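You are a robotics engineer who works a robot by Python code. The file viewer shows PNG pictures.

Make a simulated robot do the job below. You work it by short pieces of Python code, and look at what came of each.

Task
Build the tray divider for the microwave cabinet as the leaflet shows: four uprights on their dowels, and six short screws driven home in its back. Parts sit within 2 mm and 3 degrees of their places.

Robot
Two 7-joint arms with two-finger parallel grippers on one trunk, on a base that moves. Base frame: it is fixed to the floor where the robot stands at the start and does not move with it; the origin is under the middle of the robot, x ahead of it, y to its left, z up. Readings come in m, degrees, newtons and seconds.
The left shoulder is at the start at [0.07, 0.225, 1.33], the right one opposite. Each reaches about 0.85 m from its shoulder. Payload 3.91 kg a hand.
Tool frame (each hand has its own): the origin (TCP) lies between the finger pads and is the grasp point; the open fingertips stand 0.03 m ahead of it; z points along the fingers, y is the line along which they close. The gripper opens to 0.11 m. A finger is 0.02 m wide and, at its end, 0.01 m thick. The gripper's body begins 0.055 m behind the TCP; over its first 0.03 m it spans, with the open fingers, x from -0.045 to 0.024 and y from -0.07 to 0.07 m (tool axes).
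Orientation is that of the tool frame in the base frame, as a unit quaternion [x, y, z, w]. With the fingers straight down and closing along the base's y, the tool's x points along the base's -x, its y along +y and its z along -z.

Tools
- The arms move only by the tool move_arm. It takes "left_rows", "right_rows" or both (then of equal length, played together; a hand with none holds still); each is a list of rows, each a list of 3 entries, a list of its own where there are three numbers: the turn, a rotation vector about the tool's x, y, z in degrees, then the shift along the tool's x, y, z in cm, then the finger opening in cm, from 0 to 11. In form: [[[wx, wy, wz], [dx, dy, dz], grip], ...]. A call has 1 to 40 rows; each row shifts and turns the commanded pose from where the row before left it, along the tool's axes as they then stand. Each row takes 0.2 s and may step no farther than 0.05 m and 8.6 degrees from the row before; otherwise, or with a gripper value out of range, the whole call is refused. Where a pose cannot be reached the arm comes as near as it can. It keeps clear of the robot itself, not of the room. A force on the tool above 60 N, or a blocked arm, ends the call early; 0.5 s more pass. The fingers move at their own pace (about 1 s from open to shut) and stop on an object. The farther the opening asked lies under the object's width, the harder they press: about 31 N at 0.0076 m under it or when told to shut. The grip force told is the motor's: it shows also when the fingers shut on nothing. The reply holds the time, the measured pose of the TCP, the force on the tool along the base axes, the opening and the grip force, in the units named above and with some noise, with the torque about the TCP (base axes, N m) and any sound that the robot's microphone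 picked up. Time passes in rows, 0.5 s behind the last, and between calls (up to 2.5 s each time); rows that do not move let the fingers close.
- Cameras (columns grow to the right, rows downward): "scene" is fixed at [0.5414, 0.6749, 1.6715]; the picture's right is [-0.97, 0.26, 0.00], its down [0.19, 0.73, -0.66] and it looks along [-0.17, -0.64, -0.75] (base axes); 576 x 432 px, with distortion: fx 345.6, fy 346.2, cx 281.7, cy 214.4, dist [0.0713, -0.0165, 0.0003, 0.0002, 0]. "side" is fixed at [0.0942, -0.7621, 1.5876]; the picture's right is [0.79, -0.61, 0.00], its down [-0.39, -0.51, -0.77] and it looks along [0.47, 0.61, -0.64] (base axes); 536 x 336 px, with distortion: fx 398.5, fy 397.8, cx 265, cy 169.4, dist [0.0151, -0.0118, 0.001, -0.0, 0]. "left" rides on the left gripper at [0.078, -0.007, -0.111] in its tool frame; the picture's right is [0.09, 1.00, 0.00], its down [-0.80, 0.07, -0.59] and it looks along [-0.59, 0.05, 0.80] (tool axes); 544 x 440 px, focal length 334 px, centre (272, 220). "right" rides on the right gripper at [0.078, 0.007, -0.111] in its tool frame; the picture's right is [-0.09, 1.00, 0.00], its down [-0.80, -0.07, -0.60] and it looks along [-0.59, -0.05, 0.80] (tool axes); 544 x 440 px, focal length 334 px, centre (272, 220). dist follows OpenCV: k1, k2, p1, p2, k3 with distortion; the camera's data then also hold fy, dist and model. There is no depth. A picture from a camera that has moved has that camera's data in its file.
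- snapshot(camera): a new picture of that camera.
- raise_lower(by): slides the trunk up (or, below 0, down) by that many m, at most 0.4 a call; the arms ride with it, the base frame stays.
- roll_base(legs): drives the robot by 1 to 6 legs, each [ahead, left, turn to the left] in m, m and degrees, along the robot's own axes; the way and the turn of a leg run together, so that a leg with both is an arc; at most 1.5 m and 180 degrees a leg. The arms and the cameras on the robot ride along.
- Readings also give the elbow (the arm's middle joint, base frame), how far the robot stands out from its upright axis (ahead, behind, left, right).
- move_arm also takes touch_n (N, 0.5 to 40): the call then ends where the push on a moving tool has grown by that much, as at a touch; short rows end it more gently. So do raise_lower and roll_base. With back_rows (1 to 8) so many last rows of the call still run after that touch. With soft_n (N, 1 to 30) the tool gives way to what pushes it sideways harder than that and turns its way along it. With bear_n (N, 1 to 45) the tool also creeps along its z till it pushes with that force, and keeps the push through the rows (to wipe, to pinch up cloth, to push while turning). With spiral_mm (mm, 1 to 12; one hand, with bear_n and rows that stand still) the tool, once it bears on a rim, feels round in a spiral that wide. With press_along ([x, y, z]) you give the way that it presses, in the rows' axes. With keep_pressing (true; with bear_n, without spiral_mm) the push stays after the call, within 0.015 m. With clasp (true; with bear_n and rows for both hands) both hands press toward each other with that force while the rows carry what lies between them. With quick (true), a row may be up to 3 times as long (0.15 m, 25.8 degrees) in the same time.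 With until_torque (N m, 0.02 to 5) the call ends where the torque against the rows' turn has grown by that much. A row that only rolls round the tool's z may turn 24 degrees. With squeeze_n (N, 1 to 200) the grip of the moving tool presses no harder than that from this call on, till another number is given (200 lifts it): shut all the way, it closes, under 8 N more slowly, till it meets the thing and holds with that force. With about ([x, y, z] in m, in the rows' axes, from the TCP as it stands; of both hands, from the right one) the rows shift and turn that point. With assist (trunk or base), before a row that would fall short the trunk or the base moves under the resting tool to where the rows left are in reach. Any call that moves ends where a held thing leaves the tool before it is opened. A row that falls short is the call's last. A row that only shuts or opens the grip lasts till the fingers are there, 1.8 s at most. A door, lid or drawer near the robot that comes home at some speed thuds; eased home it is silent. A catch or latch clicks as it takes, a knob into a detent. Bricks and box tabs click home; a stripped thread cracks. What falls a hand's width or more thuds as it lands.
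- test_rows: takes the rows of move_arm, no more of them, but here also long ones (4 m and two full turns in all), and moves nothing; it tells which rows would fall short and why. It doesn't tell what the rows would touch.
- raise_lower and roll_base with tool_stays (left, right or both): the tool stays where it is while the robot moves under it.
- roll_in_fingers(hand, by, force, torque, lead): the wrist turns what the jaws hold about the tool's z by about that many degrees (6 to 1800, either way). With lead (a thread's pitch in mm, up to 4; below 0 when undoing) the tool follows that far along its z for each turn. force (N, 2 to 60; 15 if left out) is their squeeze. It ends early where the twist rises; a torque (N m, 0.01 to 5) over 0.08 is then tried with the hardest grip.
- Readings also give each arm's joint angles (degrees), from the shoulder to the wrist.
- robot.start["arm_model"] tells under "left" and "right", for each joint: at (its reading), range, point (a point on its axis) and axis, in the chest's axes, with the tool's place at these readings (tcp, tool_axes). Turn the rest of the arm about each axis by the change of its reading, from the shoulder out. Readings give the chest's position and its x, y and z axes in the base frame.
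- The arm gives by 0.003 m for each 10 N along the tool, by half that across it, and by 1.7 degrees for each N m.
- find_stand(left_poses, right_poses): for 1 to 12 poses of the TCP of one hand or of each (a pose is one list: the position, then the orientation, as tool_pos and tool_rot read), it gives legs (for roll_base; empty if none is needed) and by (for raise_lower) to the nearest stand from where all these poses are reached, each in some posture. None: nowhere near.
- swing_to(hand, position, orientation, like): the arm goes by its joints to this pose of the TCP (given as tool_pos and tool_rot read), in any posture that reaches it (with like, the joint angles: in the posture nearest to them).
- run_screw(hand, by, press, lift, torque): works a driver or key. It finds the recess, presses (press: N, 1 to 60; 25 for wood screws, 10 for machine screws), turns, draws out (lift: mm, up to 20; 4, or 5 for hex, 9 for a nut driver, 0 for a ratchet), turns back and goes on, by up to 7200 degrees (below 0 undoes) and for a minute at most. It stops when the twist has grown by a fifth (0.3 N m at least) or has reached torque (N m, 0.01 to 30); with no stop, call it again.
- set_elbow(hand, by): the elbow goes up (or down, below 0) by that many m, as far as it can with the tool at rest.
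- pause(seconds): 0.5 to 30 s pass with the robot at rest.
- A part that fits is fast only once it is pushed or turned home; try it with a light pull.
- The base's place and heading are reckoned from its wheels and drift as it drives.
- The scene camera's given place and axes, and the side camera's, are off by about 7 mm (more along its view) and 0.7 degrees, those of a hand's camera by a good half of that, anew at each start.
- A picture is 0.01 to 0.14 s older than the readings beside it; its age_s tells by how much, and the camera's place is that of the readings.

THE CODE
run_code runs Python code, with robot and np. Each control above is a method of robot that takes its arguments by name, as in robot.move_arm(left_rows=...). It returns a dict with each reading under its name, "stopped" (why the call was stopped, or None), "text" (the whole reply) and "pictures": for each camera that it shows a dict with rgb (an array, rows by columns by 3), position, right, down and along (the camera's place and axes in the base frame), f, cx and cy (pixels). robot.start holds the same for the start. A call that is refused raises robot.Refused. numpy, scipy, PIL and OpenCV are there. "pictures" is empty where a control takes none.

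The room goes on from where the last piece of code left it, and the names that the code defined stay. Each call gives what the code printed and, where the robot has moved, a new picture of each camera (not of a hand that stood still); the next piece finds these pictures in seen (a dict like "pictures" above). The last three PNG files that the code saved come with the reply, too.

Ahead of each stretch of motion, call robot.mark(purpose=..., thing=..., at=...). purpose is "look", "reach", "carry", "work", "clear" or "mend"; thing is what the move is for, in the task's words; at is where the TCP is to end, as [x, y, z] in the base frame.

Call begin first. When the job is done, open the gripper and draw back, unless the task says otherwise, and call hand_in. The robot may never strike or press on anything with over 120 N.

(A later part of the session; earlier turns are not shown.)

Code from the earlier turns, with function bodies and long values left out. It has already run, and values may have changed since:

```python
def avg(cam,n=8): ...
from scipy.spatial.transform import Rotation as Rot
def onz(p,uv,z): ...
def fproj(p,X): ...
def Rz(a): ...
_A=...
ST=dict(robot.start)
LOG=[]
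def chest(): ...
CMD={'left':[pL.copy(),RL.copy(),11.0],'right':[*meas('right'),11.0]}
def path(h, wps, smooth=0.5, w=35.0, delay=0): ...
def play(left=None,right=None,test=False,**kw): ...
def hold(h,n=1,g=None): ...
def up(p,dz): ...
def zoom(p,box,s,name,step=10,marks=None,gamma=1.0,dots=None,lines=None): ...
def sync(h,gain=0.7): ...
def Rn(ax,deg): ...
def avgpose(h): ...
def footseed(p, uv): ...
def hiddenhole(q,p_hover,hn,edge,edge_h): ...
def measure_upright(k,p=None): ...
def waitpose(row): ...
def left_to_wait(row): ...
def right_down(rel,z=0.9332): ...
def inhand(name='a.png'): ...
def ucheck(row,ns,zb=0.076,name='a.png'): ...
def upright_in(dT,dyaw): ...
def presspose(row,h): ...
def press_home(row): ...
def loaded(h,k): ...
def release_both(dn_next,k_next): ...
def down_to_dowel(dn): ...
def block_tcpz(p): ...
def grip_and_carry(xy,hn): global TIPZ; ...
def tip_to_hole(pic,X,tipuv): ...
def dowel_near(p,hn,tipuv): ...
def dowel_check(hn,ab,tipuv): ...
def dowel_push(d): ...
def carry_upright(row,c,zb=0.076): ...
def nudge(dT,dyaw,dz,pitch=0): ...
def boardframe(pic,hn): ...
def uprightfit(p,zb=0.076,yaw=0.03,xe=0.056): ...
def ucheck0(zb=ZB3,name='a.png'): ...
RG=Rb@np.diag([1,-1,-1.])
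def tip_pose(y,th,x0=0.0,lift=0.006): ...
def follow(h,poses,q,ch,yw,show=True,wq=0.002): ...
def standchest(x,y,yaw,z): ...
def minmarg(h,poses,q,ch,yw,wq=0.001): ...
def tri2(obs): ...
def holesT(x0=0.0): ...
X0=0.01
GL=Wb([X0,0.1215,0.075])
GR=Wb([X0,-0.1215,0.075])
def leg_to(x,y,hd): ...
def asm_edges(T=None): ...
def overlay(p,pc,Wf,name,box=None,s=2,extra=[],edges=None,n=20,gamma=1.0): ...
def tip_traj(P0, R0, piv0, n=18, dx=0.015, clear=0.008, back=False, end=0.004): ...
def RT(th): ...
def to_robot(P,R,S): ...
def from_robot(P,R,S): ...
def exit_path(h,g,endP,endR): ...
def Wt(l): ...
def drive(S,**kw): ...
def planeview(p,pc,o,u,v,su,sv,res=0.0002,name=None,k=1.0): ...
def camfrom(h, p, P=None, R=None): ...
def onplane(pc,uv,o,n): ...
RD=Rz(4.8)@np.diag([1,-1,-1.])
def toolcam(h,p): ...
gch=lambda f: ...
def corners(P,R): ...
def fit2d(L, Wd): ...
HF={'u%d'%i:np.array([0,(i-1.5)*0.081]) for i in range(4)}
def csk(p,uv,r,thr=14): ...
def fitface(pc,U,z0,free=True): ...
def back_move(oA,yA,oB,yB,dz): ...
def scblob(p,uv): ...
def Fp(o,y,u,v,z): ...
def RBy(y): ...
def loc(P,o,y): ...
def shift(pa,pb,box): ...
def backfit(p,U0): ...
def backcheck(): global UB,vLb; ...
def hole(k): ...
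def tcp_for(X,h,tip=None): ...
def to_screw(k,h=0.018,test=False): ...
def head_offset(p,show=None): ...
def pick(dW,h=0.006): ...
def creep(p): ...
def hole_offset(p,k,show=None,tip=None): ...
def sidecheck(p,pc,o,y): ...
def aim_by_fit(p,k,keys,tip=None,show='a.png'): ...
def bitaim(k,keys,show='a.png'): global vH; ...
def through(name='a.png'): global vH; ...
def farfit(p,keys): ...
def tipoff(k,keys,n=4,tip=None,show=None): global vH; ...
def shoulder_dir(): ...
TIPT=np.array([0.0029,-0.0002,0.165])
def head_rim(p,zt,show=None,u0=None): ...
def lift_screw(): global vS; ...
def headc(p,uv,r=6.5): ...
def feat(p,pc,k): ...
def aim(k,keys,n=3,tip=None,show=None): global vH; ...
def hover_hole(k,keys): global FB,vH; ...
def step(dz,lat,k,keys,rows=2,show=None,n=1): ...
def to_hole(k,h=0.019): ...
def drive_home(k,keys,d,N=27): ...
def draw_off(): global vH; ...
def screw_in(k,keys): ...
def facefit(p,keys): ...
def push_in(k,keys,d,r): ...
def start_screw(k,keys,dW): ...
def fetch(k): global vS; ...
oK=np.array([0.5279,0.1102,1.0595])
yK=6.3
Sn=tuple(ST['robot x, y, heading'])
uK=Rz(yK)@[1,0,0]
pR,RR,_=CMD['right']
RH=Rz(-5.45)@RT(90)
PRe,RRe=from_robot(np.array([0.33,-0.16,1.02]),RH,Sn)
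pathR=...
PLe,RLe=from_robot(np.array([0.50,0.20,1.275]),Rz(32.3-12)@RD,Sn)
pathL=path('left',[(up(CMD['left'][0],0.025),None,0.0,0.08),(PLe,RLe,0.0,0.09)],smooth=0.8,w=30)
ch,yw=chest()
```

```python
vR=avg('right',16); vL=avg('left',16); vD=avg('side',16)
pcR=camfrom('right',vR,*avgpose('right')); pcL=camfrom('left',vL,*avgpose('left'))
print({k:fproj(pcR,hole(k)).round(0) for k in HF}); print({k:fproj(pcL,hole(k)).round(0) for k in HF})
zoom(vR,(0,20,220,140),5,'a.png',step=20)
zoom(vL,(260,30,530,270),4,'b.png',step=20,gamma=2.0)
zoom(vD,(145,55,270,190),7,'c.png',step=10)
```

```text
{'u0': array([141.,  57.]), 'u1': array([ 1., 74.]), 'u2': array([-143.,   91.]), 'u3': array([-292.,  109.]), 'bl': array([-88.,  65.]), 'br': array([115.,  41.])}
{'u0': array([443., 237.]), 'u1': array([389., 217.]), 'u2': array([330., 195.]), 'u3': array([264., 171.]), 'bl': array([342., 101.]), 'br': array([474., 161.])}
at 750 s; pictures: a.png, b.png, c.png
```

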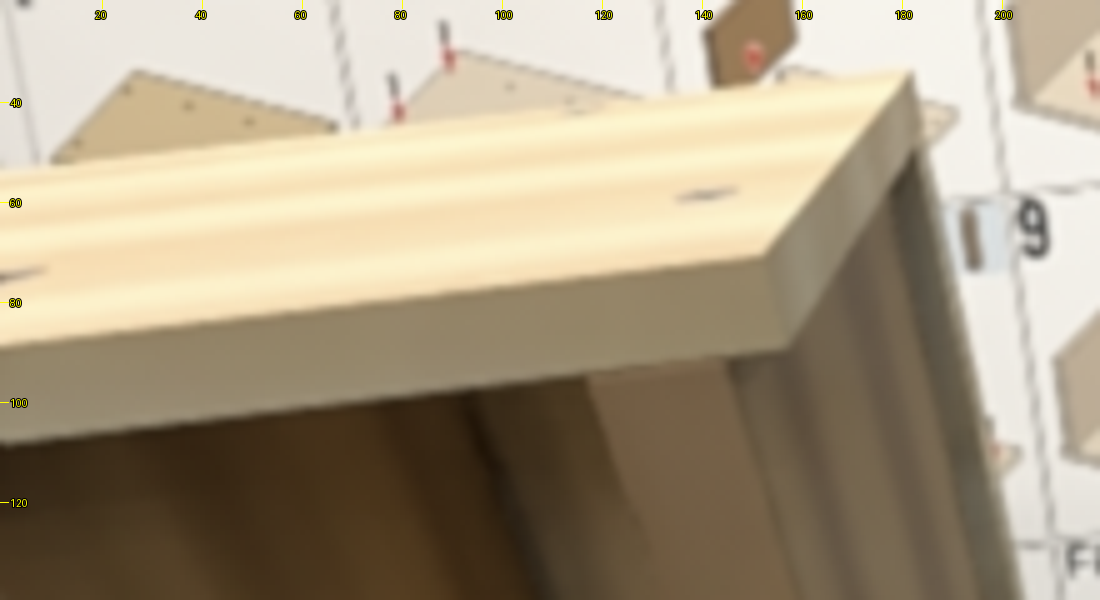

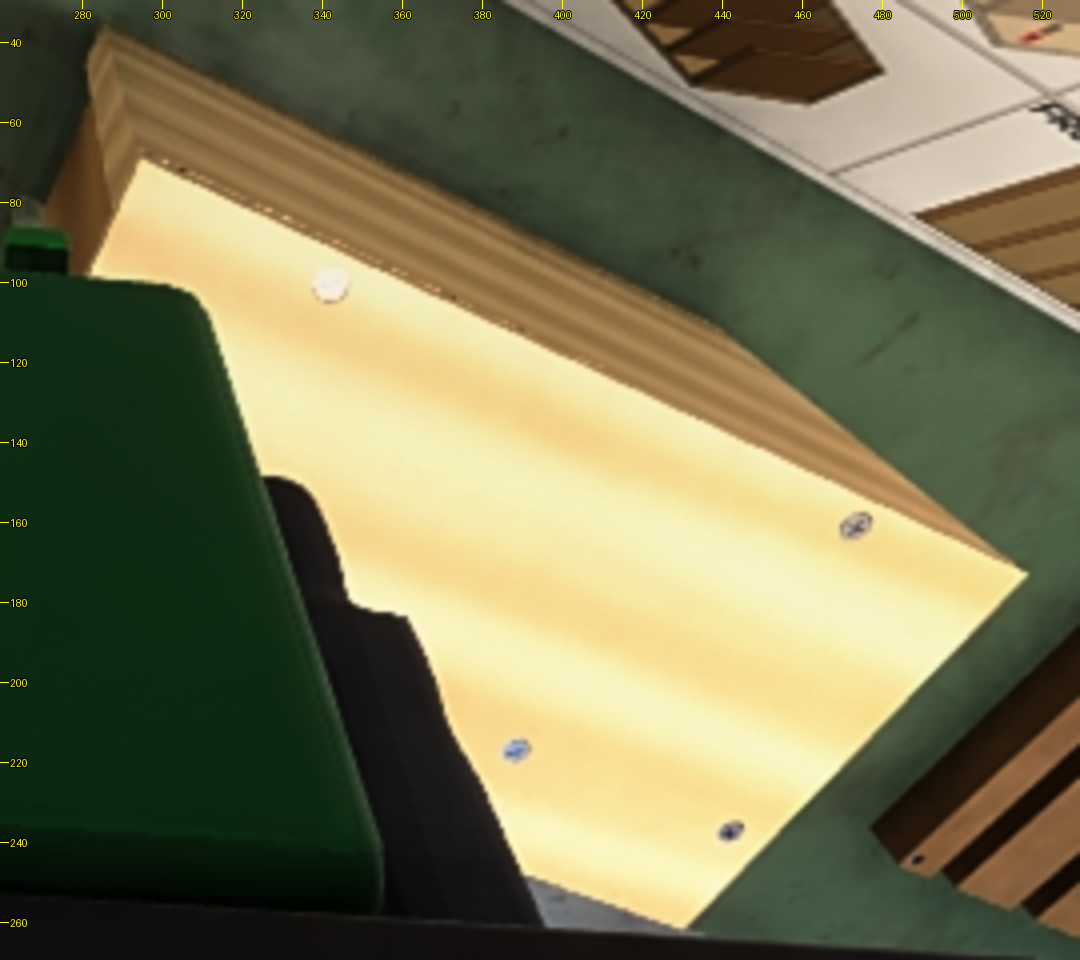

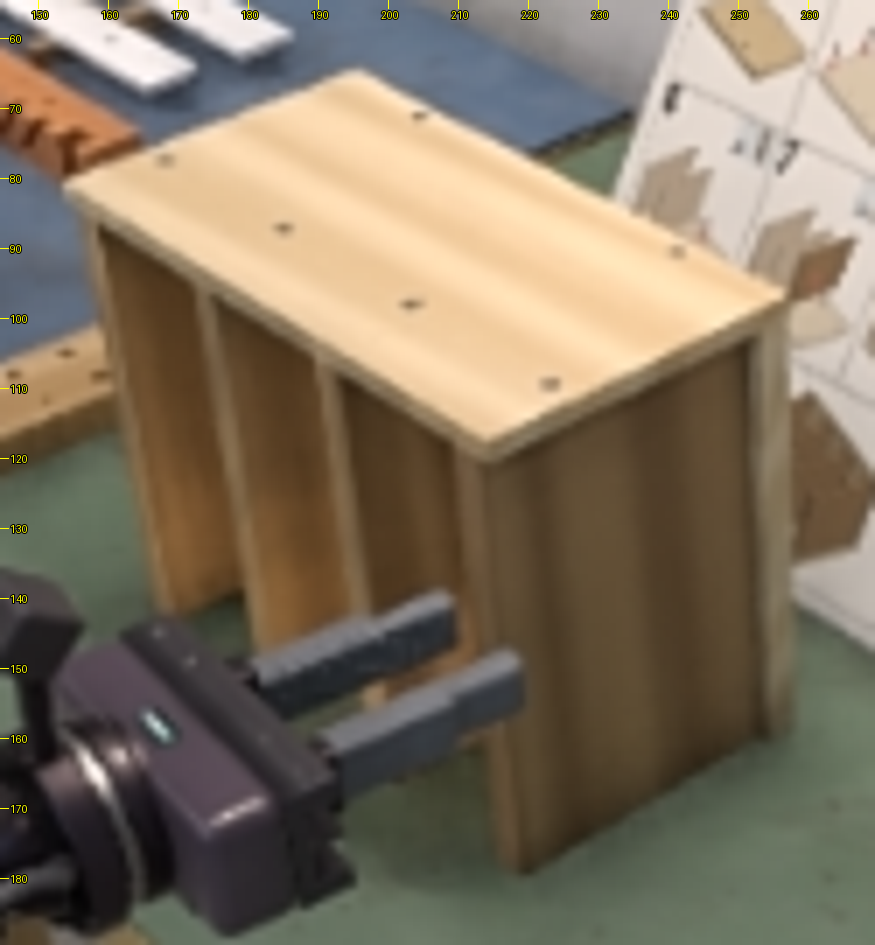

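```python
robot.mark(purpose='carry',thing='driver',at=[0.883,-0.350,1.022])
r=drive((0.241,-0.217,-32.3))
```

```text
t=752.3 stopped=None
 left pos [ 0.7708 -0.3301  1.2748] err(mm) [ 3.7  2.6 -0.2] rot err [ 0.01  0.11 -0.49] F [0.0, -0.1, -2.3] M [0.0, 0.02, 0.03] w 0.0420 gf 31.0 q [ 136.   34. -128.   99.  -76.   34.   -9.]
 right pos [ 0.4322 -0.5389  1.0186] err(mm) [ 4.1  2.5 -1.4] rot err [ 0.05 -0.1  -0.18] F [0.1, -0.9, -0.1] M [0.0, -0.04, 0.02] w 0.0319 gf 0.0 q [ -22.   37.  -64.  109.   73.   13. -160.]
(0.239, -0.2272, -33.1) [0.2448, -0.2305, 1.3982]
at 752 s; pictures: scene, right, left, side
```

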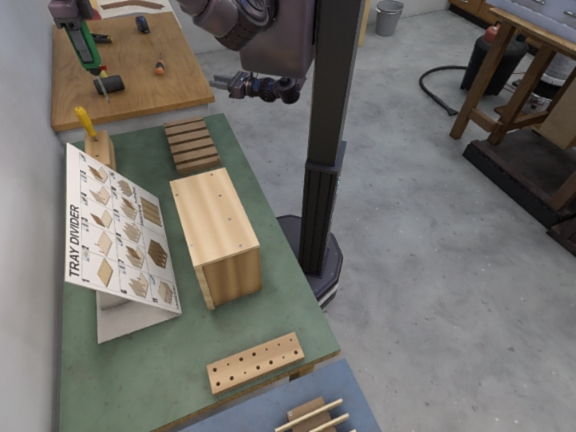

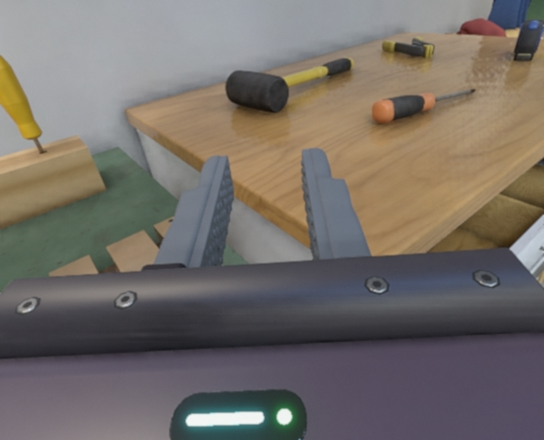

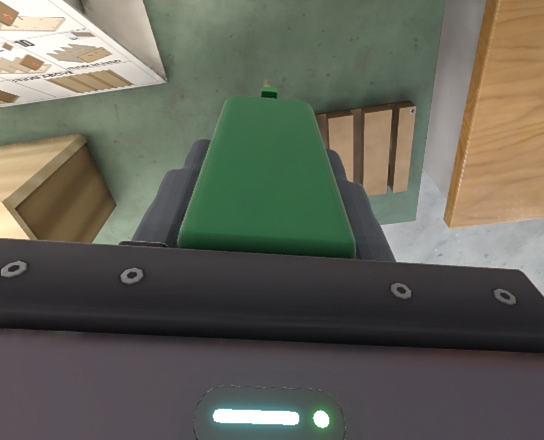

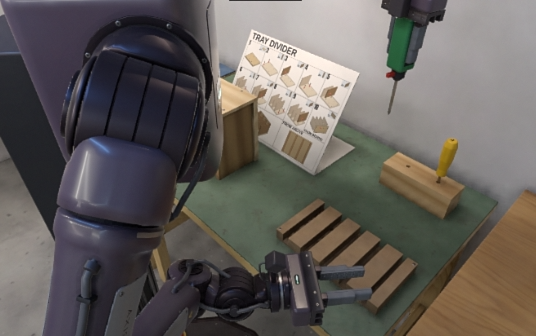

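```python
HD=np.array([0.885,-0.349,0.92])
PH=HD-RD@TIPT+[0,0,0.02]; print(PH,TIPT)
pl=path('left',[(np.r_[PH[:2],1.16],RD,0.0,0.12),(PH,RD,0.0,0.08)],smooth=0.7,w=30)
t=play(left=pl,test=True)
if 'every row' in t['text']:
    robot.mark(purpose='carry',thing='driver',at=(HD-RD@TIPT-[0,0,0.063]).tolist())
    r=play(left=pl); sync('left',1.0)
    vH=avg('left',12); pm,Rm=avgpose('left'); pc=camfrom('left',vH,pm,Rm)
    print(fproj(pc,HD),fproj(pc,pm+Rm@TIPT))
    zoom(vH,(235,40,300,105),14,'a.png',step=5,marks=[fproj(pc,HD)],dots=[fproj(pc,pm+Rm@TIPT)])
```

```text
[ 0.8821 -0.3494  1.105 ] [ 0.0029 -0.0002  0.165 ]
14 rows; every row is in reach
t=755.4 stopped=None
 left pos [ 0.8815 -0.3479  1.1046] err(mm) [-0.6  1.5 -0.4] rot err [ 0.11  0.   -0.21] F [0.7, -0.1, -2.3] M [-0.03, 0.04, 0.0] w 0.0420 gf 31.0 q [ 106.   27. -128.   68.  -66.   24.  -11.]
  > left joints allow a turn about the tool's z of: [170.0, -190.0]
[269.0605  73.9381] [266.4592  80.4766]
at 755 s; pictures: scene, right, left, side, a.png
```

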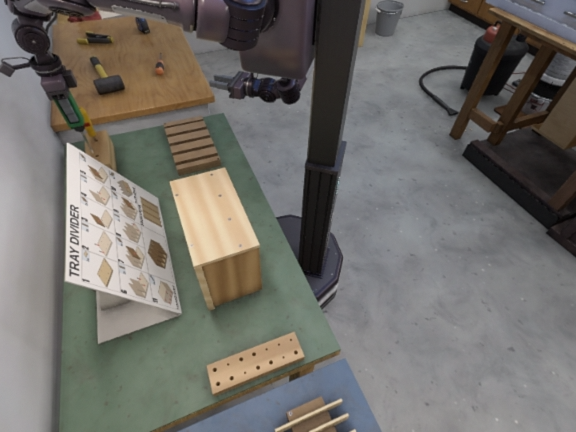

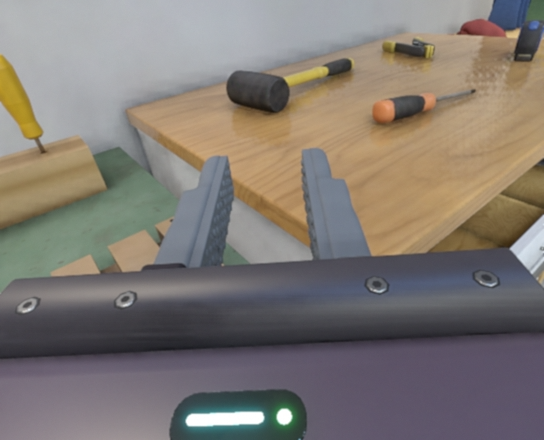

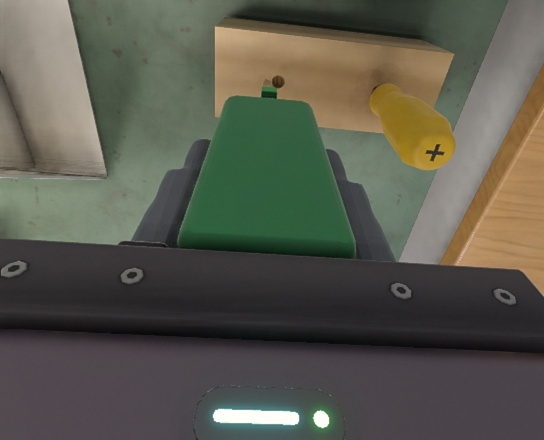

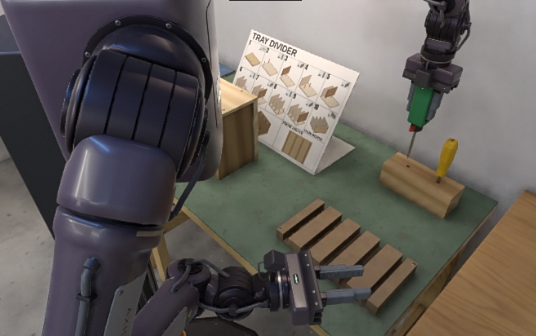

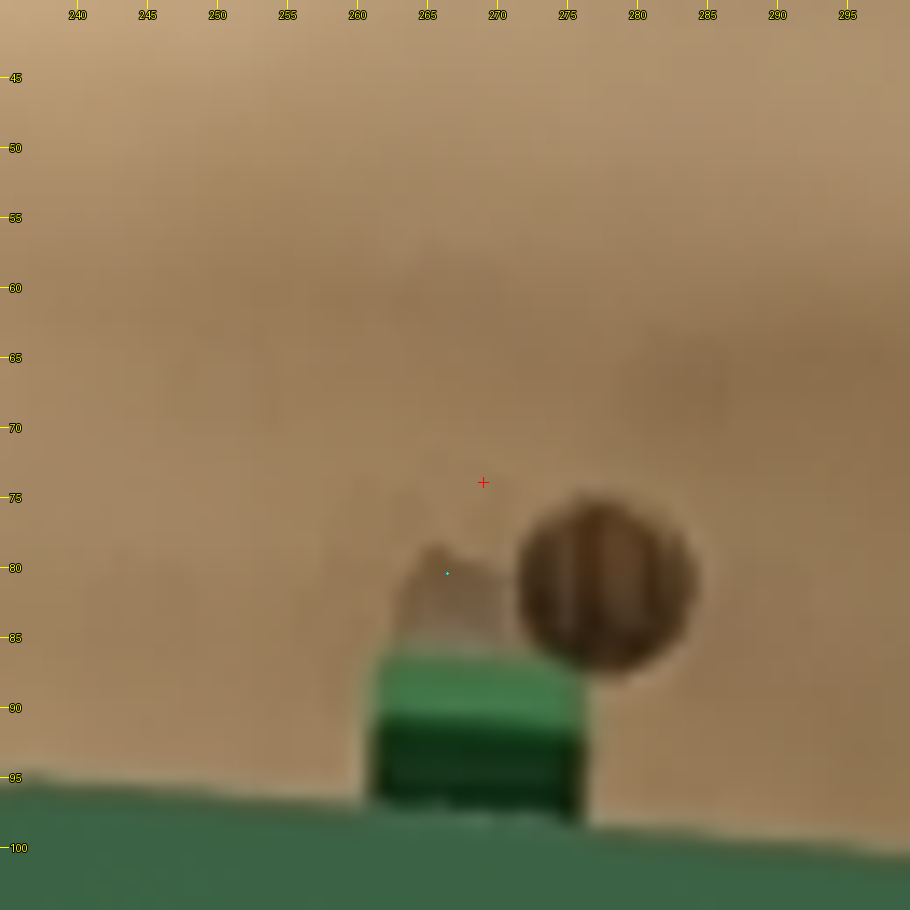

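```python
Hm=onz(pc,np.array([277.7,81.4]),0.92); dW=Hm-(pm+Rm@TIPT); print(Hm,dW*1000)
P=CMD['left'][0]+dW+[0,0,0.005]
pl=path('left',[(P+[0,0,0.005],RD,0.0,0.03),(P,RD,0.0,0.02)],smooth=0.4)
r=play(left=pl)
vH=avg('left',12); pm,Rm=avgpose('left'); pc=camfrom('left',vH,pm,Rm)
print(fproj(pc,Hm),fproj(pc,pm+Rm@TIPT),(Hm-(pm+Rm@TIPT))*1000)
zoom(vH,(250,60,284,98),22,'a.png',step=2,marks=[fproj(pc,Hm)],dots=[fproj(pc,pm+Rm@TIPT)])
vD=avg('side',12); zoom(vD,(385,125,440,180),14,'b.png',step=5)
```

```text
[ 0.8804 -0.357   0.92  ] [ -4.0487  -9.8974 -19.8352]
t=757.1 stopped=None
 left pos [ 0.8772 -0.3595  1.0899] err(mm) [-0.4 -1.7 -0.1] rot err [-0.22 -0.12  0.13] F [0.2, -0.4, -3.2] M [0.0, 0.01, 0.02] w 0.0420 gf 30.8 q [ 104.   26. -127.   66.  -65.   23.  -10.]
  > left joints allow a turn about the tool's z of: [170.0, -190.0]
[264.0123  79.5286] [266.4592  80.4766] [-0.8207  1.8448 -4.9662]
at 757 s; pictures: scene, right, left, side, a.png, b.png
```

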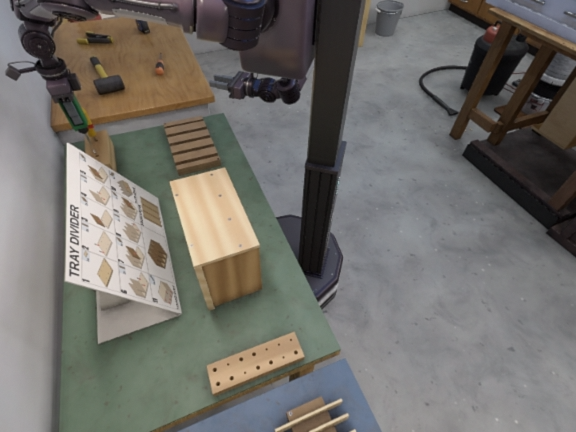

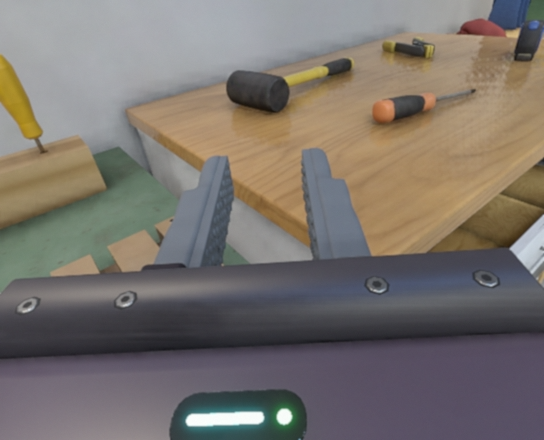

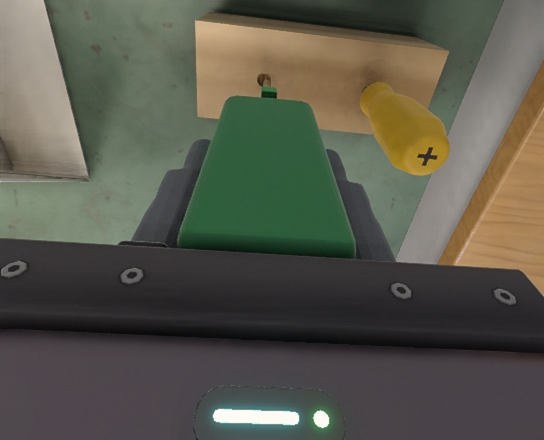

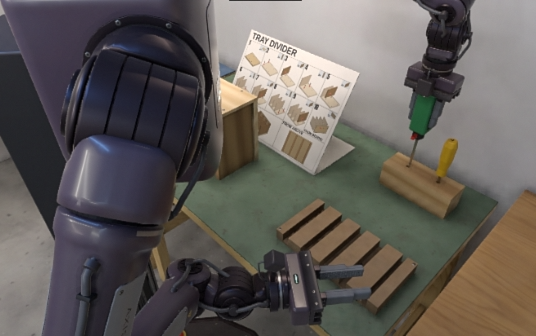

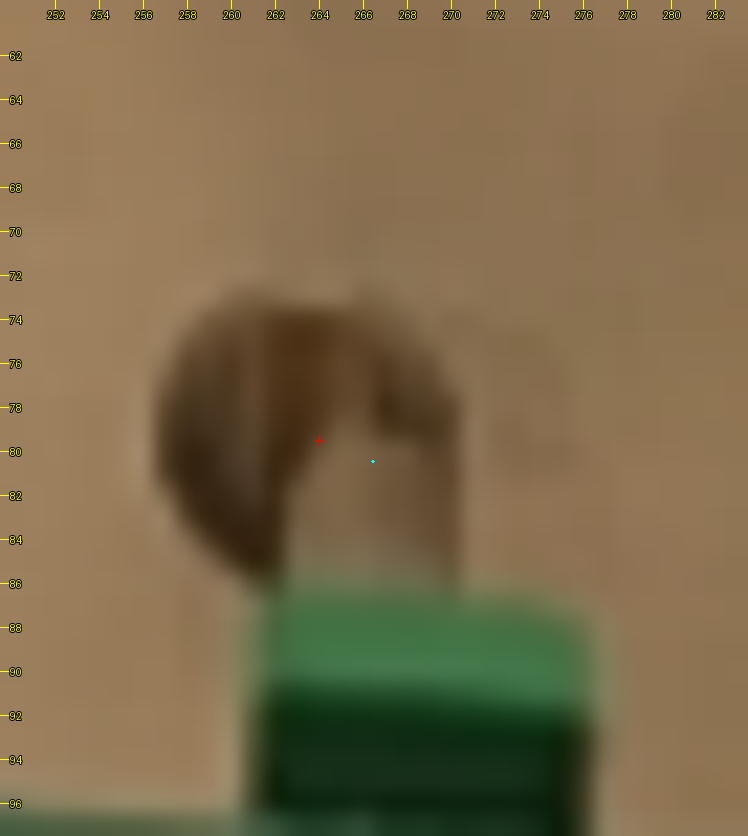

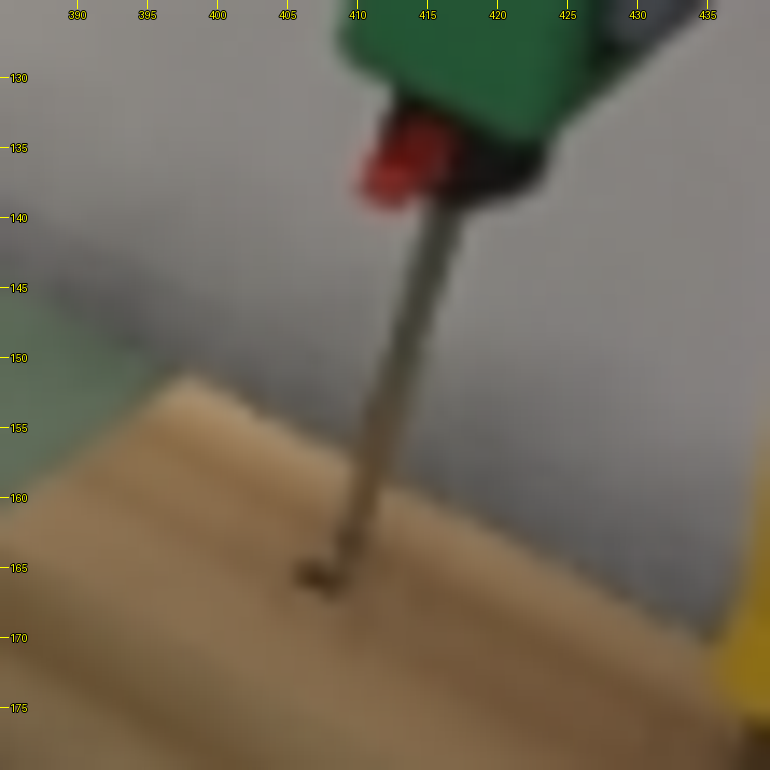

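```python
P=CMD['left'][0]+[-0.0006,0.0013,0]
zs=[1.0885,1.087,1.085,1.083,1.080,1.076]+list(np.arange(1.071,1.030,-0.005))+[1.028,1.026,1.0245,1.0235,1.0227,1.022]
pl=[(np.r_[P[:2],z],RD,0.0) for z in zs]
r=play(left=pl,touch_n=4)
vD=avg('side',12); zoom(vD,(375,75,470,200),7,'b.png',step=10)
```

```text
t=761.6 stopped=None
 left pos [ 0.878  -0.3571  1.0226] err(mm) [ 1.  -0.6  0.6] rot err [-0.22 -0.12  0.01] F [0.0, -0.3, -2.1] M [-0.03, 0.03, -0.02] w 0.0420 gf 30.9 q [  94.   24. -126.   61.  -61.   19.  -11.]
  > left joints allow a turn about the tool's z of: [170.0, -200.0]
at 762 s; pictures: scene, right, left, side, b.png
```

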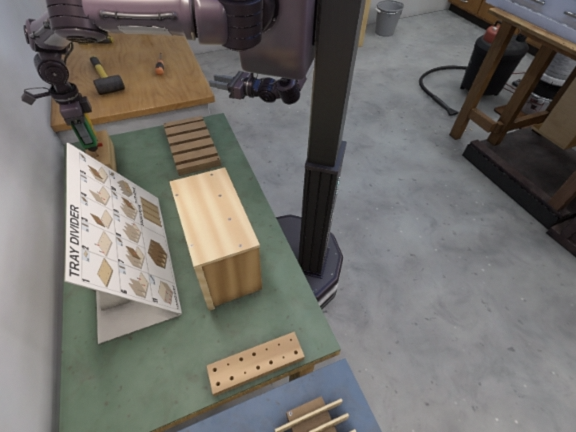

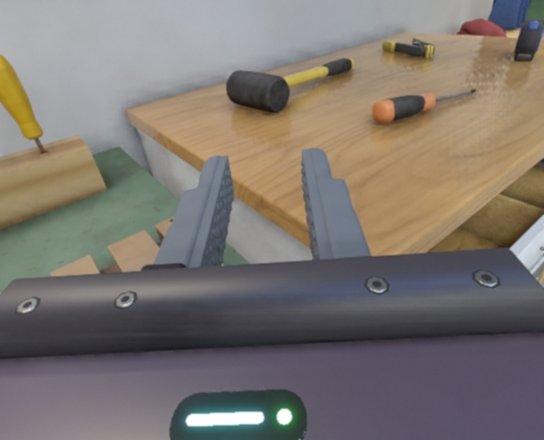

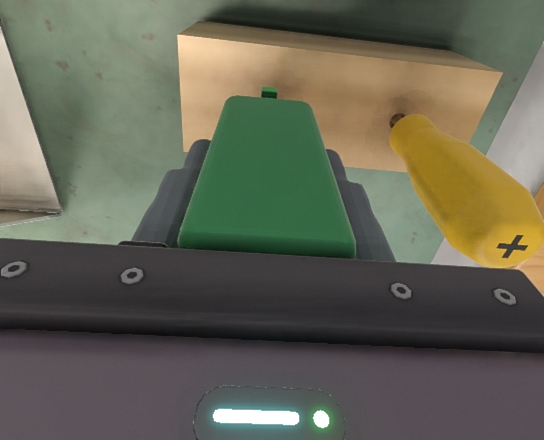

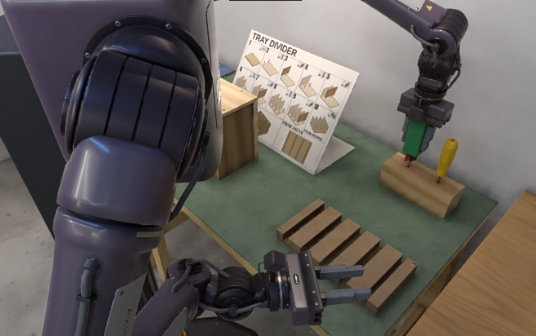

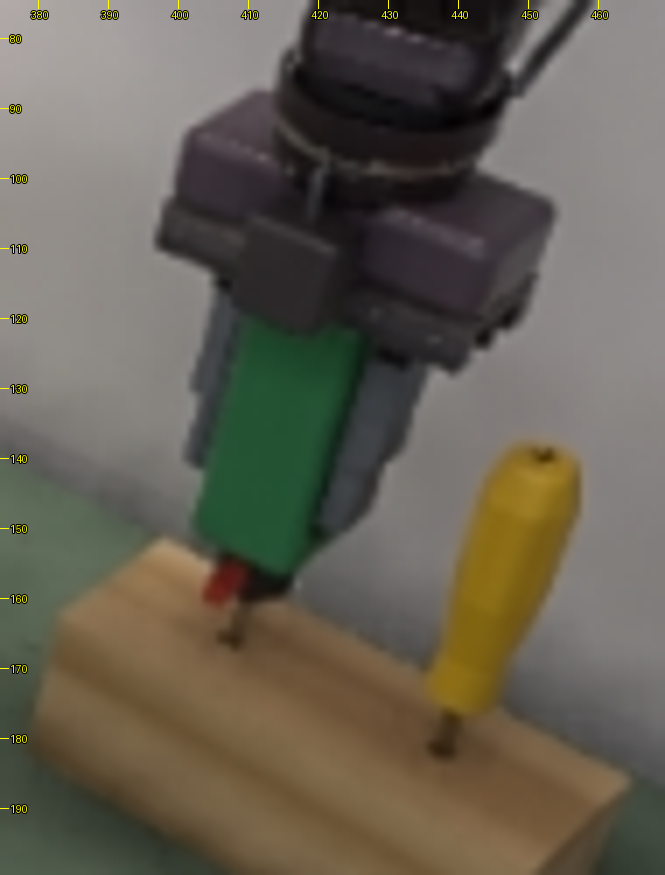

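```python
Sn=tuple(ST['robot x, y, heading'])
RGr=Rz(-5.45)@RG
def RTr(th): return Rn(np.array([0,1.,0]),-th)@RGr
def W(p,R,g,S=None): 
    a,b=from_robot(np.array(p,float),R,Sn if S is None else S); return (a,b,g)
def back_traj_r(side,n=12):
    out=[]
    for i in range(1,n+1):
        s=i/n; th=90*(1-s); t=np.radians(th); low=(0.1+X0)*np.sin(t)+0.09*np.cos(t)
        out.append(W([0.499-0.019*s,side*0.1215,0.8505+low+0.009],RTr(th),0.0))
    return out
p0=CMD['left'][0]
tl=[(up(p0,0.105),RD,6.6),W([0.38,0.16,1.17],RTr(45),3.2),W([0.385,0.1215,0.9605],RTr(90),3.2),W([0.499,0.1215,0.9605],RTr(90),3.2)]+back_traj_r(1)
tr=hold('right',2)+[W([0.385,-0.1215,0.9605],RTr(90),3.2),W([0.499,-0.1215,0.9605],RTr(90),3.2)]+back_traj_r(-1)
t=play(left=tl,right=tr,test=True)
ch,yw=chest()
def dens(h,ps,k=3):
    out=[]; p,R=CMD[h][:2]
    for p2,R2,_ in ps:
        rv=Rot.from_matrix(R.T@R2).as_rotvec(); kk=k if np.linalg.norm(p2-p)>0.04 else 1
        for i in range(1,kk+1): out.append((p+(p2-p)*i/kk,R@Rot.from_rotvec(rv*i/kk).as_matrix()))
        p,R=p2,R2
    return out
o=follow('left',dens('left',tl),ST['left_joint angles'],ch,yw)
o=follow('right',dens('right',tr),ST['right_joint angles'],ch,yw)
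```

```text
16 rows; left hand would fall short: row 2, 3, 4, 5, 6, 7, 8 (row 2: joint 4, 5 at its end (1 is at the shoulder); short by 0.025 m and 6.0 degrees; another posture of the arm reaches the last pose; with assist the robot looks for a place from which the rows are in reach)
left [ 0.877 -0.356  1.057] q [  96.   26. -121.   61.  -67.   18.  -14.] e 0.0000 m 17 elbow [ 0.72 -0.13  1.42]
left [ 0.877 -0.356  1.092] q [ 101.   26. -122.   64.  -69.   21.  -13.] e 0.0000 m 15 elbow [ 0.72 -0.13  1.44]
left [ 0.877 -0.356  1.127] q [ 106.   26. -125.   66.  -70.   25.  -12.] e 0.0000 m 14 elbow [ 0.71 -0.13  1.46]
left [ 0.8   -0.338  1.141] q [ 113.   42. -120.  104.  -67.   -2.   -4.] e 0.0000 m 17 elbow [ 0.71 -0.04  1.48]
left [ 0.722 -0.319  1.156] q [ 116.   48. -120.  130.  -69.  -23.    2.] e 0.0001 m 14 elbow [ 0.7  -0.01  1.48]
left [ 0.645 -0.301  1.17 ] q [ 108.   38. -116.  143.  -83.  -45.   18.] e 0.0298 m 1 elbow [ 0.72 -0.07  1.47]
left [ 0.639 -0.312  1.1  ] q [  78.   46. -116.  139.  -64.  -92.   -8.] e 0.0001 m 5 elbow [ 0.71 -0.02  1.34]
left [ 0.633 -0.324  1.03 ] q [  72.   25. -135.  120.  -58. -113.    8.] e 0.0002 m 2 elbow [ 0.7  -0.12  1.3 ]
left [ 0.628 -0.336  0.96 ] q [  65.    8. -146.   95.  -44. -114.   11.] e 0.0362 m 1 elbow [ 0.66 -0.2   1.26]
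left [ 0.66  -0.356  0.96 ] q [  66.    7. -146.   91.  -49. -114.   16.] e 0.0132 m 1 elbow [ 0.66 -0.2   1.26]
left [ 0.692 -0.377  0.96 ] q [  65.    7. -144.   85.  -60. -113.   26.] e 0.0002 m 2 elbow [ 0.66 -0.2   1.26]
left [ 0.723 -0.398  0.96 ] q [  66.    3. -146.   78.  -68. -106.   36.] e 0.0002 m 1 elbow [ 0.65 -0.22  1.26]
left [ 0.722 -0.397  0.98 ] q [  74.    4. -146.   89.  -67.  -99.   33.] e 0.0002 m 1 elbow [ 0.67 -0.22  1.3 ]
left [ 0.721 -0.396  0.989] q [  79.    3. -146.   95.  -75.  -90.   41.] e 0.0030 m 1 elbow [ 0.67 -0.23  1.33]
left [ 0.719 -0.395  0.996] q [  88.    7. -146.  104.  -54.  -81.   19.] e 0.0105 m 1 elbow [ 0.69 -0.22  1.37]
left [ 0.718 -0.394  1.   ] q [  86.   28. -146.  110.   19.  -72.  -61.] e 0.0007 m 1 elbow [ 0.72 -0.11  1.36]
left [ 0.717 -0.393  1.002] q [  70.   44. -121.  113.   12.  -66.  -79.] e 0.0000 m 26 elbow [ 0.71 -0.03  1.31]
left [ 0.715 -0.393  1.001] q [ 57.  48. -98. 113. -14. -64. -72.] e 0.0000 m 31 elbow [ 0.69 -0.    1.28]
left [ 0.714 -0.392  0.998] q [ 51.  45. -83. 110. -40. -60. -59.] e 0.0000 m 34 elbow [ 0.68 -0.01  1.26]
left [ 0.713 -0.391  0.992] q [ 51.  42. -77. 106. -57. -54. -49.] e 0.0000 m 27 elbow [ 0.68 -0.02  1.25]
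left [ 0.711 -0.39   0.985] q [ 60.  39. -85. 101. -65. -44. -40.] e 0.0001 m 19 elbow [ 0.7  -0.05  1.28]
left [ 0.71  -0.389  0.975] q [ 70.  35. -96.  96. -66. -31. -34.] e 0.0000 m 18 elbow [ 0.71 -0.08  1.31]
left [ 0.709 -0.388  0.963] q [  76.   31. -104.   90.  -65.  -18.  -32.] e 0.0000 m 19 elbow [ 0.71 -0.1   1.33]
left [ 0.707 -0.387  0.95 ] q [  79.   26. -109.   83.  -65.   -7.  -33.] e 0.0000 m 19 elbow [ 0.71 -0.13  1.34]
right [ 0.432 -0.539  1.019] q [ -27.   35.  -57.  110.   67.   15. -161.] e 0.0001 m 11 elbow [ 0.   -0.53  1.16]
right [ 0.432 -0.539  1.019] q [ -28.   35.  -56.  110.   67.   15. -162.] e 0.0001 m 10 elbow [ 0.   -0.53  1.16]
right [ 0.453 -0.539  0.999] q [ -23.   31.  -57.  104.   66.   14. -160.] e 0.0001 m 12 elbow [ 0.02 -0.52  1.15]
right [ 0.474 -0.539  0.98 ] q [ -19.   28.  -58.   98.   65.   14. -158.] e 0.0001 m 14 elbow [ 0.04 -0.52  1.14]
right [ 0.495 -0.539  0.96 ] q [ -15.   24.  -59.   91.   65.   13. -156.] e 0.0001 m 16 elbow [ 0.07 -0.51  1.12]
right [ 0.527 -0.56   0.96 ] q [  -9.   24.  -61.   88.   64.    9. -154.] e 0.0001 m 18 elbow [ 0.09 -0.53  1.12]
right [ 0.559 -0.581  0.96 ] q [  -2.   24.  -62.   84.   64.    5. -151.] e 0.0000 m 20 elbow [ 0.12 -0.54  1.11]
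right [ 0.591 -0.601  0.96 ] q [   4.   23.  -65.   79.   63.    1. -148.] e 0.0000 m 21 elbow [ 0.15 -0.55  1.11]
right [ 0.589 -0.601  0.98 ] q [   8.   30.  -71.   91.   63.  -14. -150.] e 0.0001 m 21 elbow [ 0.14 -0.59  1.13]
right [ 0.588 -0.6    0.989] q [  15.   35.  -77.   98.   62.  -28. -149.] e 0.0001 m 22 elbow [ 0.15 -0.62  1.15]
right [ 0.587 -0.599  0.996] q [  23.   39.  -85.  103.   60.  -41. -145.] e 0.0001 m 24 elbow [ 0.17 -0.65  1.17]
right [ 0.585 -0.598  1.   ] q [  31.   43.  -90.  108.   52.  -53. -136.] e 0.0000 m 32 elbow [ 0.18 -0.68  1.2 ]
right [ 0.584 -0.597  1.002] q [  33.   46.  -85.  112.   33.  -60. -124.] e 0.0000 m 32 elbow [ 0.17 -0.69  1.21]
right [ 0.583 -0.596  1.001] q [  25.   46.  -68.  113.    8.  -64. -113.] e 0.0000 m 31 elbow [ 0.15 -0.68  1.2 ]
right [ 0.581 -0.595  0.998] q [  14.   38.  -47.  112.  -16.  -68. -108.] e 0.0000 m 32 elbow [ 0.14 -0.64  1.16]
right [ 0.58  -0.594  0.992] q [   8.   27.  -31.  109.  -35.  -73. -108.] e 0.0000 m 35 elbow [ 0.15 -0.59  1.13]
right [ 0.579 -0.594  0.985] q [   5.   13.  -18.  104.  -47.  -81. -112.] e 0.0000 m 34 elbow [ 0.18 -0.53  1.11]
right [ 0.577 -0.593  0.975] q [   5.    3.   -9.   99.  -52.  -89. -119.] e 0.0001 m 26 elbow [ 0.21 -0.49  1.1 ]
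right [ 0.576 -0.592  0.963] q [   7.   -4.   -4.   93.  -50.  -96. -127.] e 0.0001 m 19 elbow [ 0.24 -0.47  1.1 ]
right [ 0.575 -0.591  0.95 ] q [  10.   -8.   -1.   87.  -45. -101. -133.] e 0.0001 m 14 elbow [ 0.26 -0.46  1.11]
at 762 s; pictures: scene, side
```

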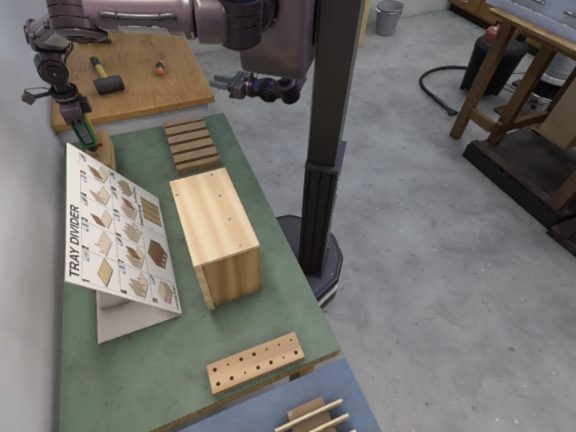

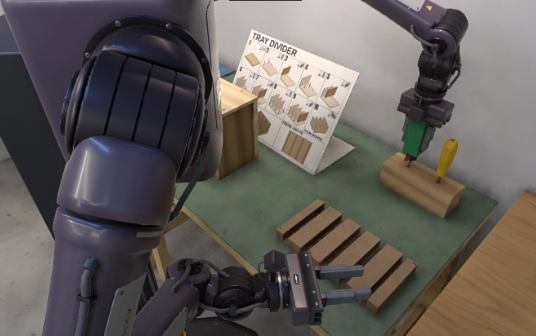

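```python
tail=[W([0.385,0.1215,0.9605],RTr(90),3.2),W([0.499,0.1215,0.9605],RTr(90),3.2)]+back_traj_r(1)
variants={
'A':[W([0.52,0.26,1.16],RTr(0),3.2),W([0.52,0.28,1.05],RTr(45),3.2),W([0.48,0.27,0.99],RTr(80),3.2),W([0.39,0.19,0.9605],RTr(90),3.2)],
'B':[W([0.50,0.28,1.16],RTr(20),3.2),W([0.48,0.30,1.05],RTr(55),3.2),W([0.40,0.22,0.98],RTr(90),3.2)],
'C':[W([0.48,0.30,1.16],RTr(20),3.2),W([0.42,0.28,1.02],RTr(55),3.2),W([0.39,0.20,0.97],RTr(90),3.2)],
'D':[W([0.50,0.25,1.16],RTr(30),3.2),W([0.45,0.25,1.02],RTr(70),3.2),W([0.39,0.19,0.97],RTr(90),3.2)],
'E':[W([0.45,0.25,1.16],RTr(10),3.2),W([0.40,0.22,1.0],RTr(50),3.2)],
'F':[W([0.52,0.32,1.16],RTr(30),3.2),W([0.50,0.33,1.05],RTr(70),3.2),W([0.41,0.23,0.98],RTr(90),3.2)],
}
for k,v in variants.items():
    print(k); t=play(left=[(up(p0,0.105),RD,6.6)]+v+tail,test=True)
```

```text
A
19 rows; every row is in reach
B
18 rows; every row is in reach
C
18 rows; every row is in reach
D
18 rows; every row is in reach
E
17 rows; every row is in reach
F
18 rows; every row is in reach
at 762 s; pictures: scene, side
```

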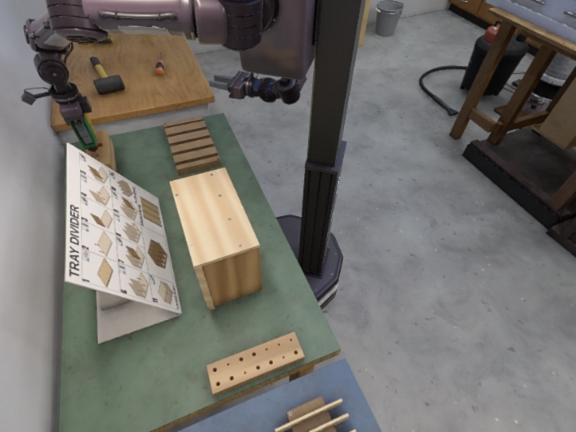

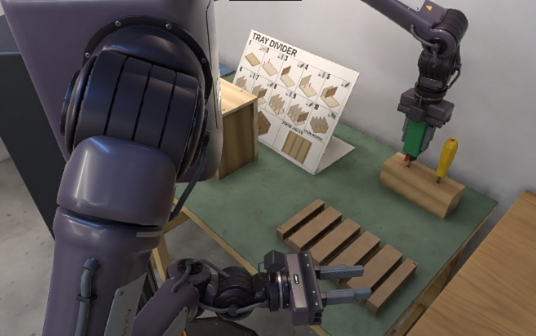

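```python
p0=CMD['left'][0]-[0,0,0.0006]
e=W([0.46,0.27,1.16],RTr(10),3.2)
pl=[(p0,RD,0.0)]*2+[(p0,RD,6.6)]*5
_c=list(CMD['left']); CMD['left']=[p0,RD,6.6]
pl+=path('left',[(up(p0,0.03),RD,6.6,0.07),(up(p0,0.115),RD,6.6,0.11),(e[0],e[1],3.2,0.12)],smooth=0.5,w=35)
CMD['left']=_c
for p in pl: print(p[0].round(3),p[2],end='; ')
t=play(left=pl,test=True)
if 'every row' in t['text']:
    robot.mark(purpose='clear',thing='driver',at=e[0].tolist())
    r=play(left=pl)
    vD=avg('side',12); zoom(vD,(375,75,470,200),7,'b.png',step=10)
    st=robot.start['pictures']['side'] if 'pictures' in robot.start else robot.start['side']
    zoom(st,(375,75,470,200),7,'c.png',step=10)
```

```text
[ 0.877 -0.356  1.021] 0.0; [ 0.877 -0.356  1.021] 0.0; [ 0.877 -0.356  1.021] 6.6; [ 0.877 -0.356  1.021] 6.6; [ 0.877 -0.356  1.021] 6.6; [ 0.877 -0.356  1.021] 6.6; [ 0.877 -0.356  1.021] 6.6; [ 0.877 -0.356  1.023] 6.6; [ 0.877 -0.356  1.032] 6.6; [ 0.877 -0.356  1.046] 6.6; [ 0.877 -0.356  1.064] 6.6; [ 0.877 -0.356  1.085] 6.6; [ 0.877 -0.356  1.106] 6.6; [ 0.876 -0.356  1.127] 6.6; [ 0.867 -0.346  1.138] 3.2; [ 0.851 -0.33   1.142] 3.2; [ 0.834 -0.314  1.146] 3.2; [ 0.818 -0.298  1.15 ] 3.2; [ 0.801 -0.281  1.153] 3.2; [ 0.785 -0.265  1.157] 3.2; [ 0.774 -0.254  1.16 ] 3.2; [ 0.772 -0.252  1.16 ] 3.2; 22 rows; every row is in reach
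t=766.8 stopped=None
 left pos [ 0.7727 -0.2517  1.1601] err(mm) [0.9 0.4 0.1] rot err [-0.17 -0.12 -0.03] F [0.1, -0.5, 0.9] M [0.0, 0.02, 0.0] w 0.0322 gf 0.1 q [ 125.   58. -128.  118.  -70.    4.  -34.]
  > left joints allow a turn about the tool's z of: [140.0, -210.0]
at 767 s; pictures: scene, left, side, b.png, c.png
```

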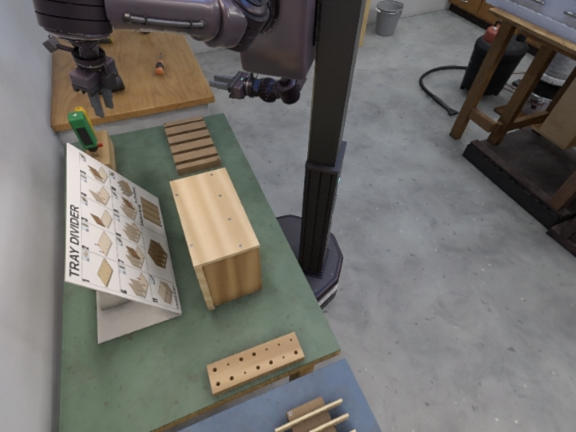

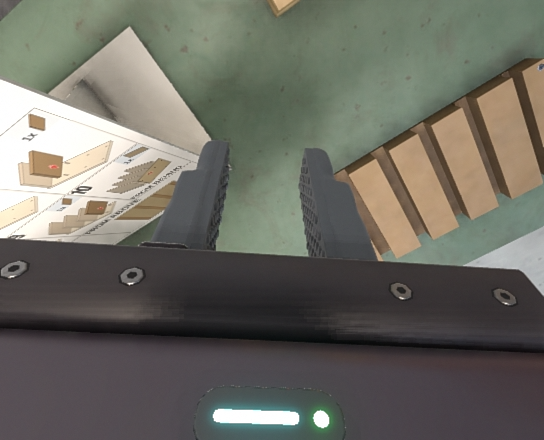

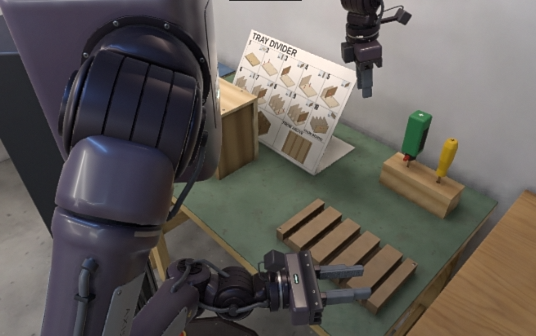

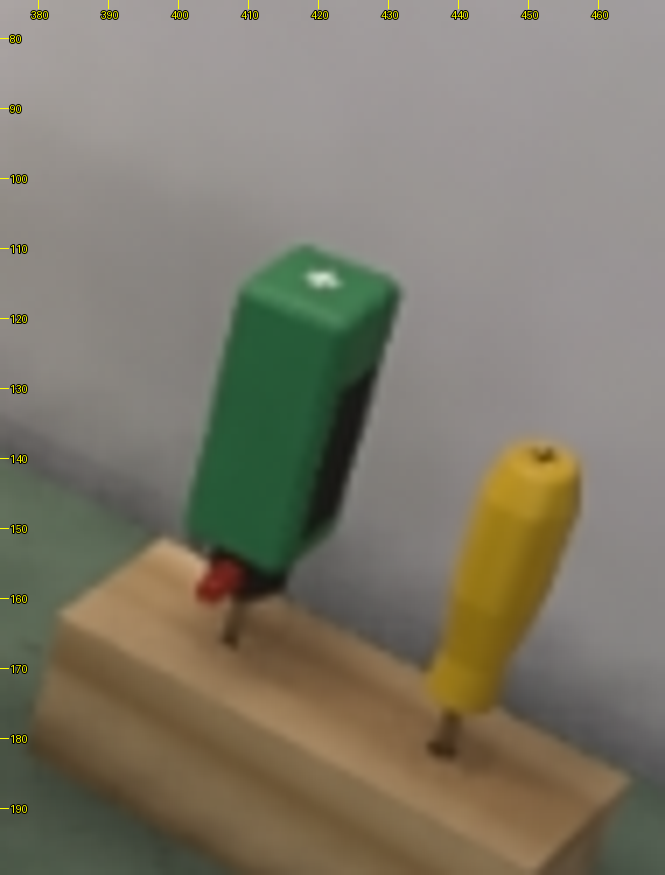

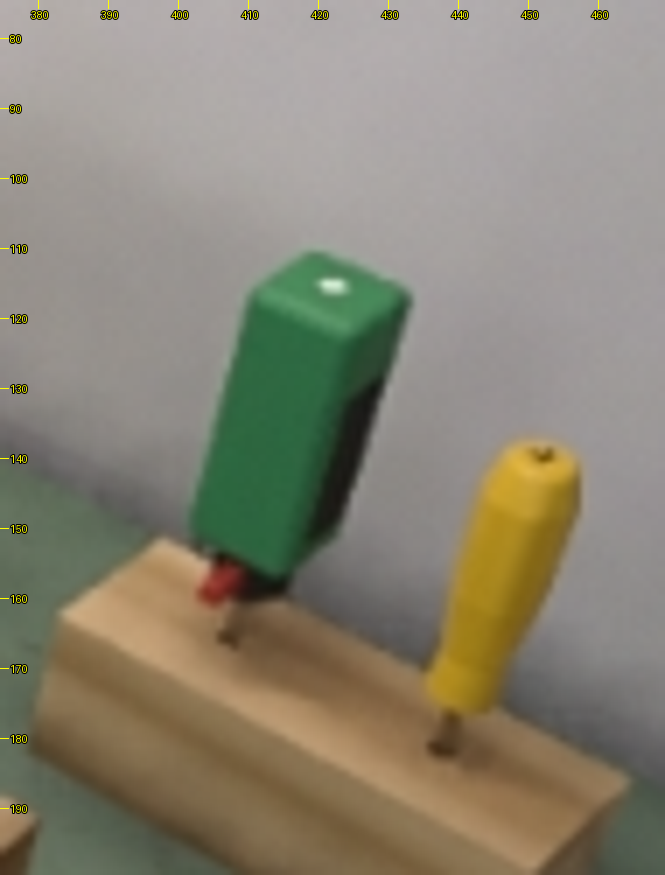

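```python
S4=(0.047,0.0568,6.3)
robot.mark(purpose='reach',thing='tray divider',at=[0.53,0.232,0.9605])
r=drive(S4)
vR=avg('right',12); vL=avg('left',12)
pcR=camfrom('right',vR,*avgpose('right')); pcL=camfrom('left',vL,*avgpose('left'))
print({k:fproj(pcR,hole(k)).round(1) for k in HF}); print({k:fproj(pcL,hole(k)).round(1) for k in HF})
def wire(o,y):
    L=[]; B=lambda u,v,z:Fp(np.array(o,float),y,u,v,z)
    def box(u0,u1,v0,v1,z0,z1):
        for v in (v0,v1):
            for z in (z0,z1): L.append((B(u0,v,z),B(u1,v,z)))
        for u in (u0,u1):
            for z in (z0,z1): L.append((B(u,v0,z),B(u,v1,z)))
            for v in (v0,v1): L.append((B(u,v,z0),B(u,v,z1)))
    box(-0.04,0.105,-0.135,0.135,1.0505,1.0595)
    for v in (-0.1215,-0.0405,0.0405,0.1215):
        for s in (-1,1): L.append((B(-0.04,v+s*0.0075,0.8505),B(-0.04,v+s*0.0075,1.0505)))
    return L
def drawwire(v,pc,o,y,name,box=(0,0,544,280),s=2):
    zoom(v,box,s,name,step=40,lines=[(fproj(pc,a),fproj(pc,b)) for a,b in wire(o,y) if (a-pc['position'])@pc['along']>0.02 and (b-pc['position'])@pc['along']>0.02])
drawwire(vR,pcR,oK,yK,'a.png'); drawwire(vL,pcL,oK,yK,'b.png')
```

```text
t=769.7 stopped=None
 left pos [0.473  0.3781 1.1598] err(mm) [-3.5 -1.8 -0.2] rot err [-0.16 -0.24  0.24] F [0.3, 0.1, -0.2] M [-0.02, 0.02, 0.01] w 0.0322 gf 0.0 q [ 125.   58. -128.  118.  -70.    4.  -34.]
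 right pos [ 0.3969 -0.0588  1.0186] err(mm) [-4.4 -0.4  0. ] rot err [-0.12 -0.03  0.16] F [0.4, 0.2, 0.3] M [0.0, 0.01, 0.01] w 0.0319 gf 0.1 q [ -22.   37.  -64.  109.   72.   13. -160.]
(0.0528, 0.0559, 7.0) [0.0547, 0.0582, 1.3971]
Traceback (most recent call last):
  File "code213", line 6, in <module>
    pcR=camfrom('right',vR,*avgpose('right')); pcL=camfrom('left',vL,*avgpose('left'))
  File "code124", line 5, in camfrom
    q['position']=P+R@np.array(t['position'])
                               ~^^^^^^^^^^^^
TypeError: list indices must be integers or slices, not str
at 770 s; pictures: scene, right, left, side
```

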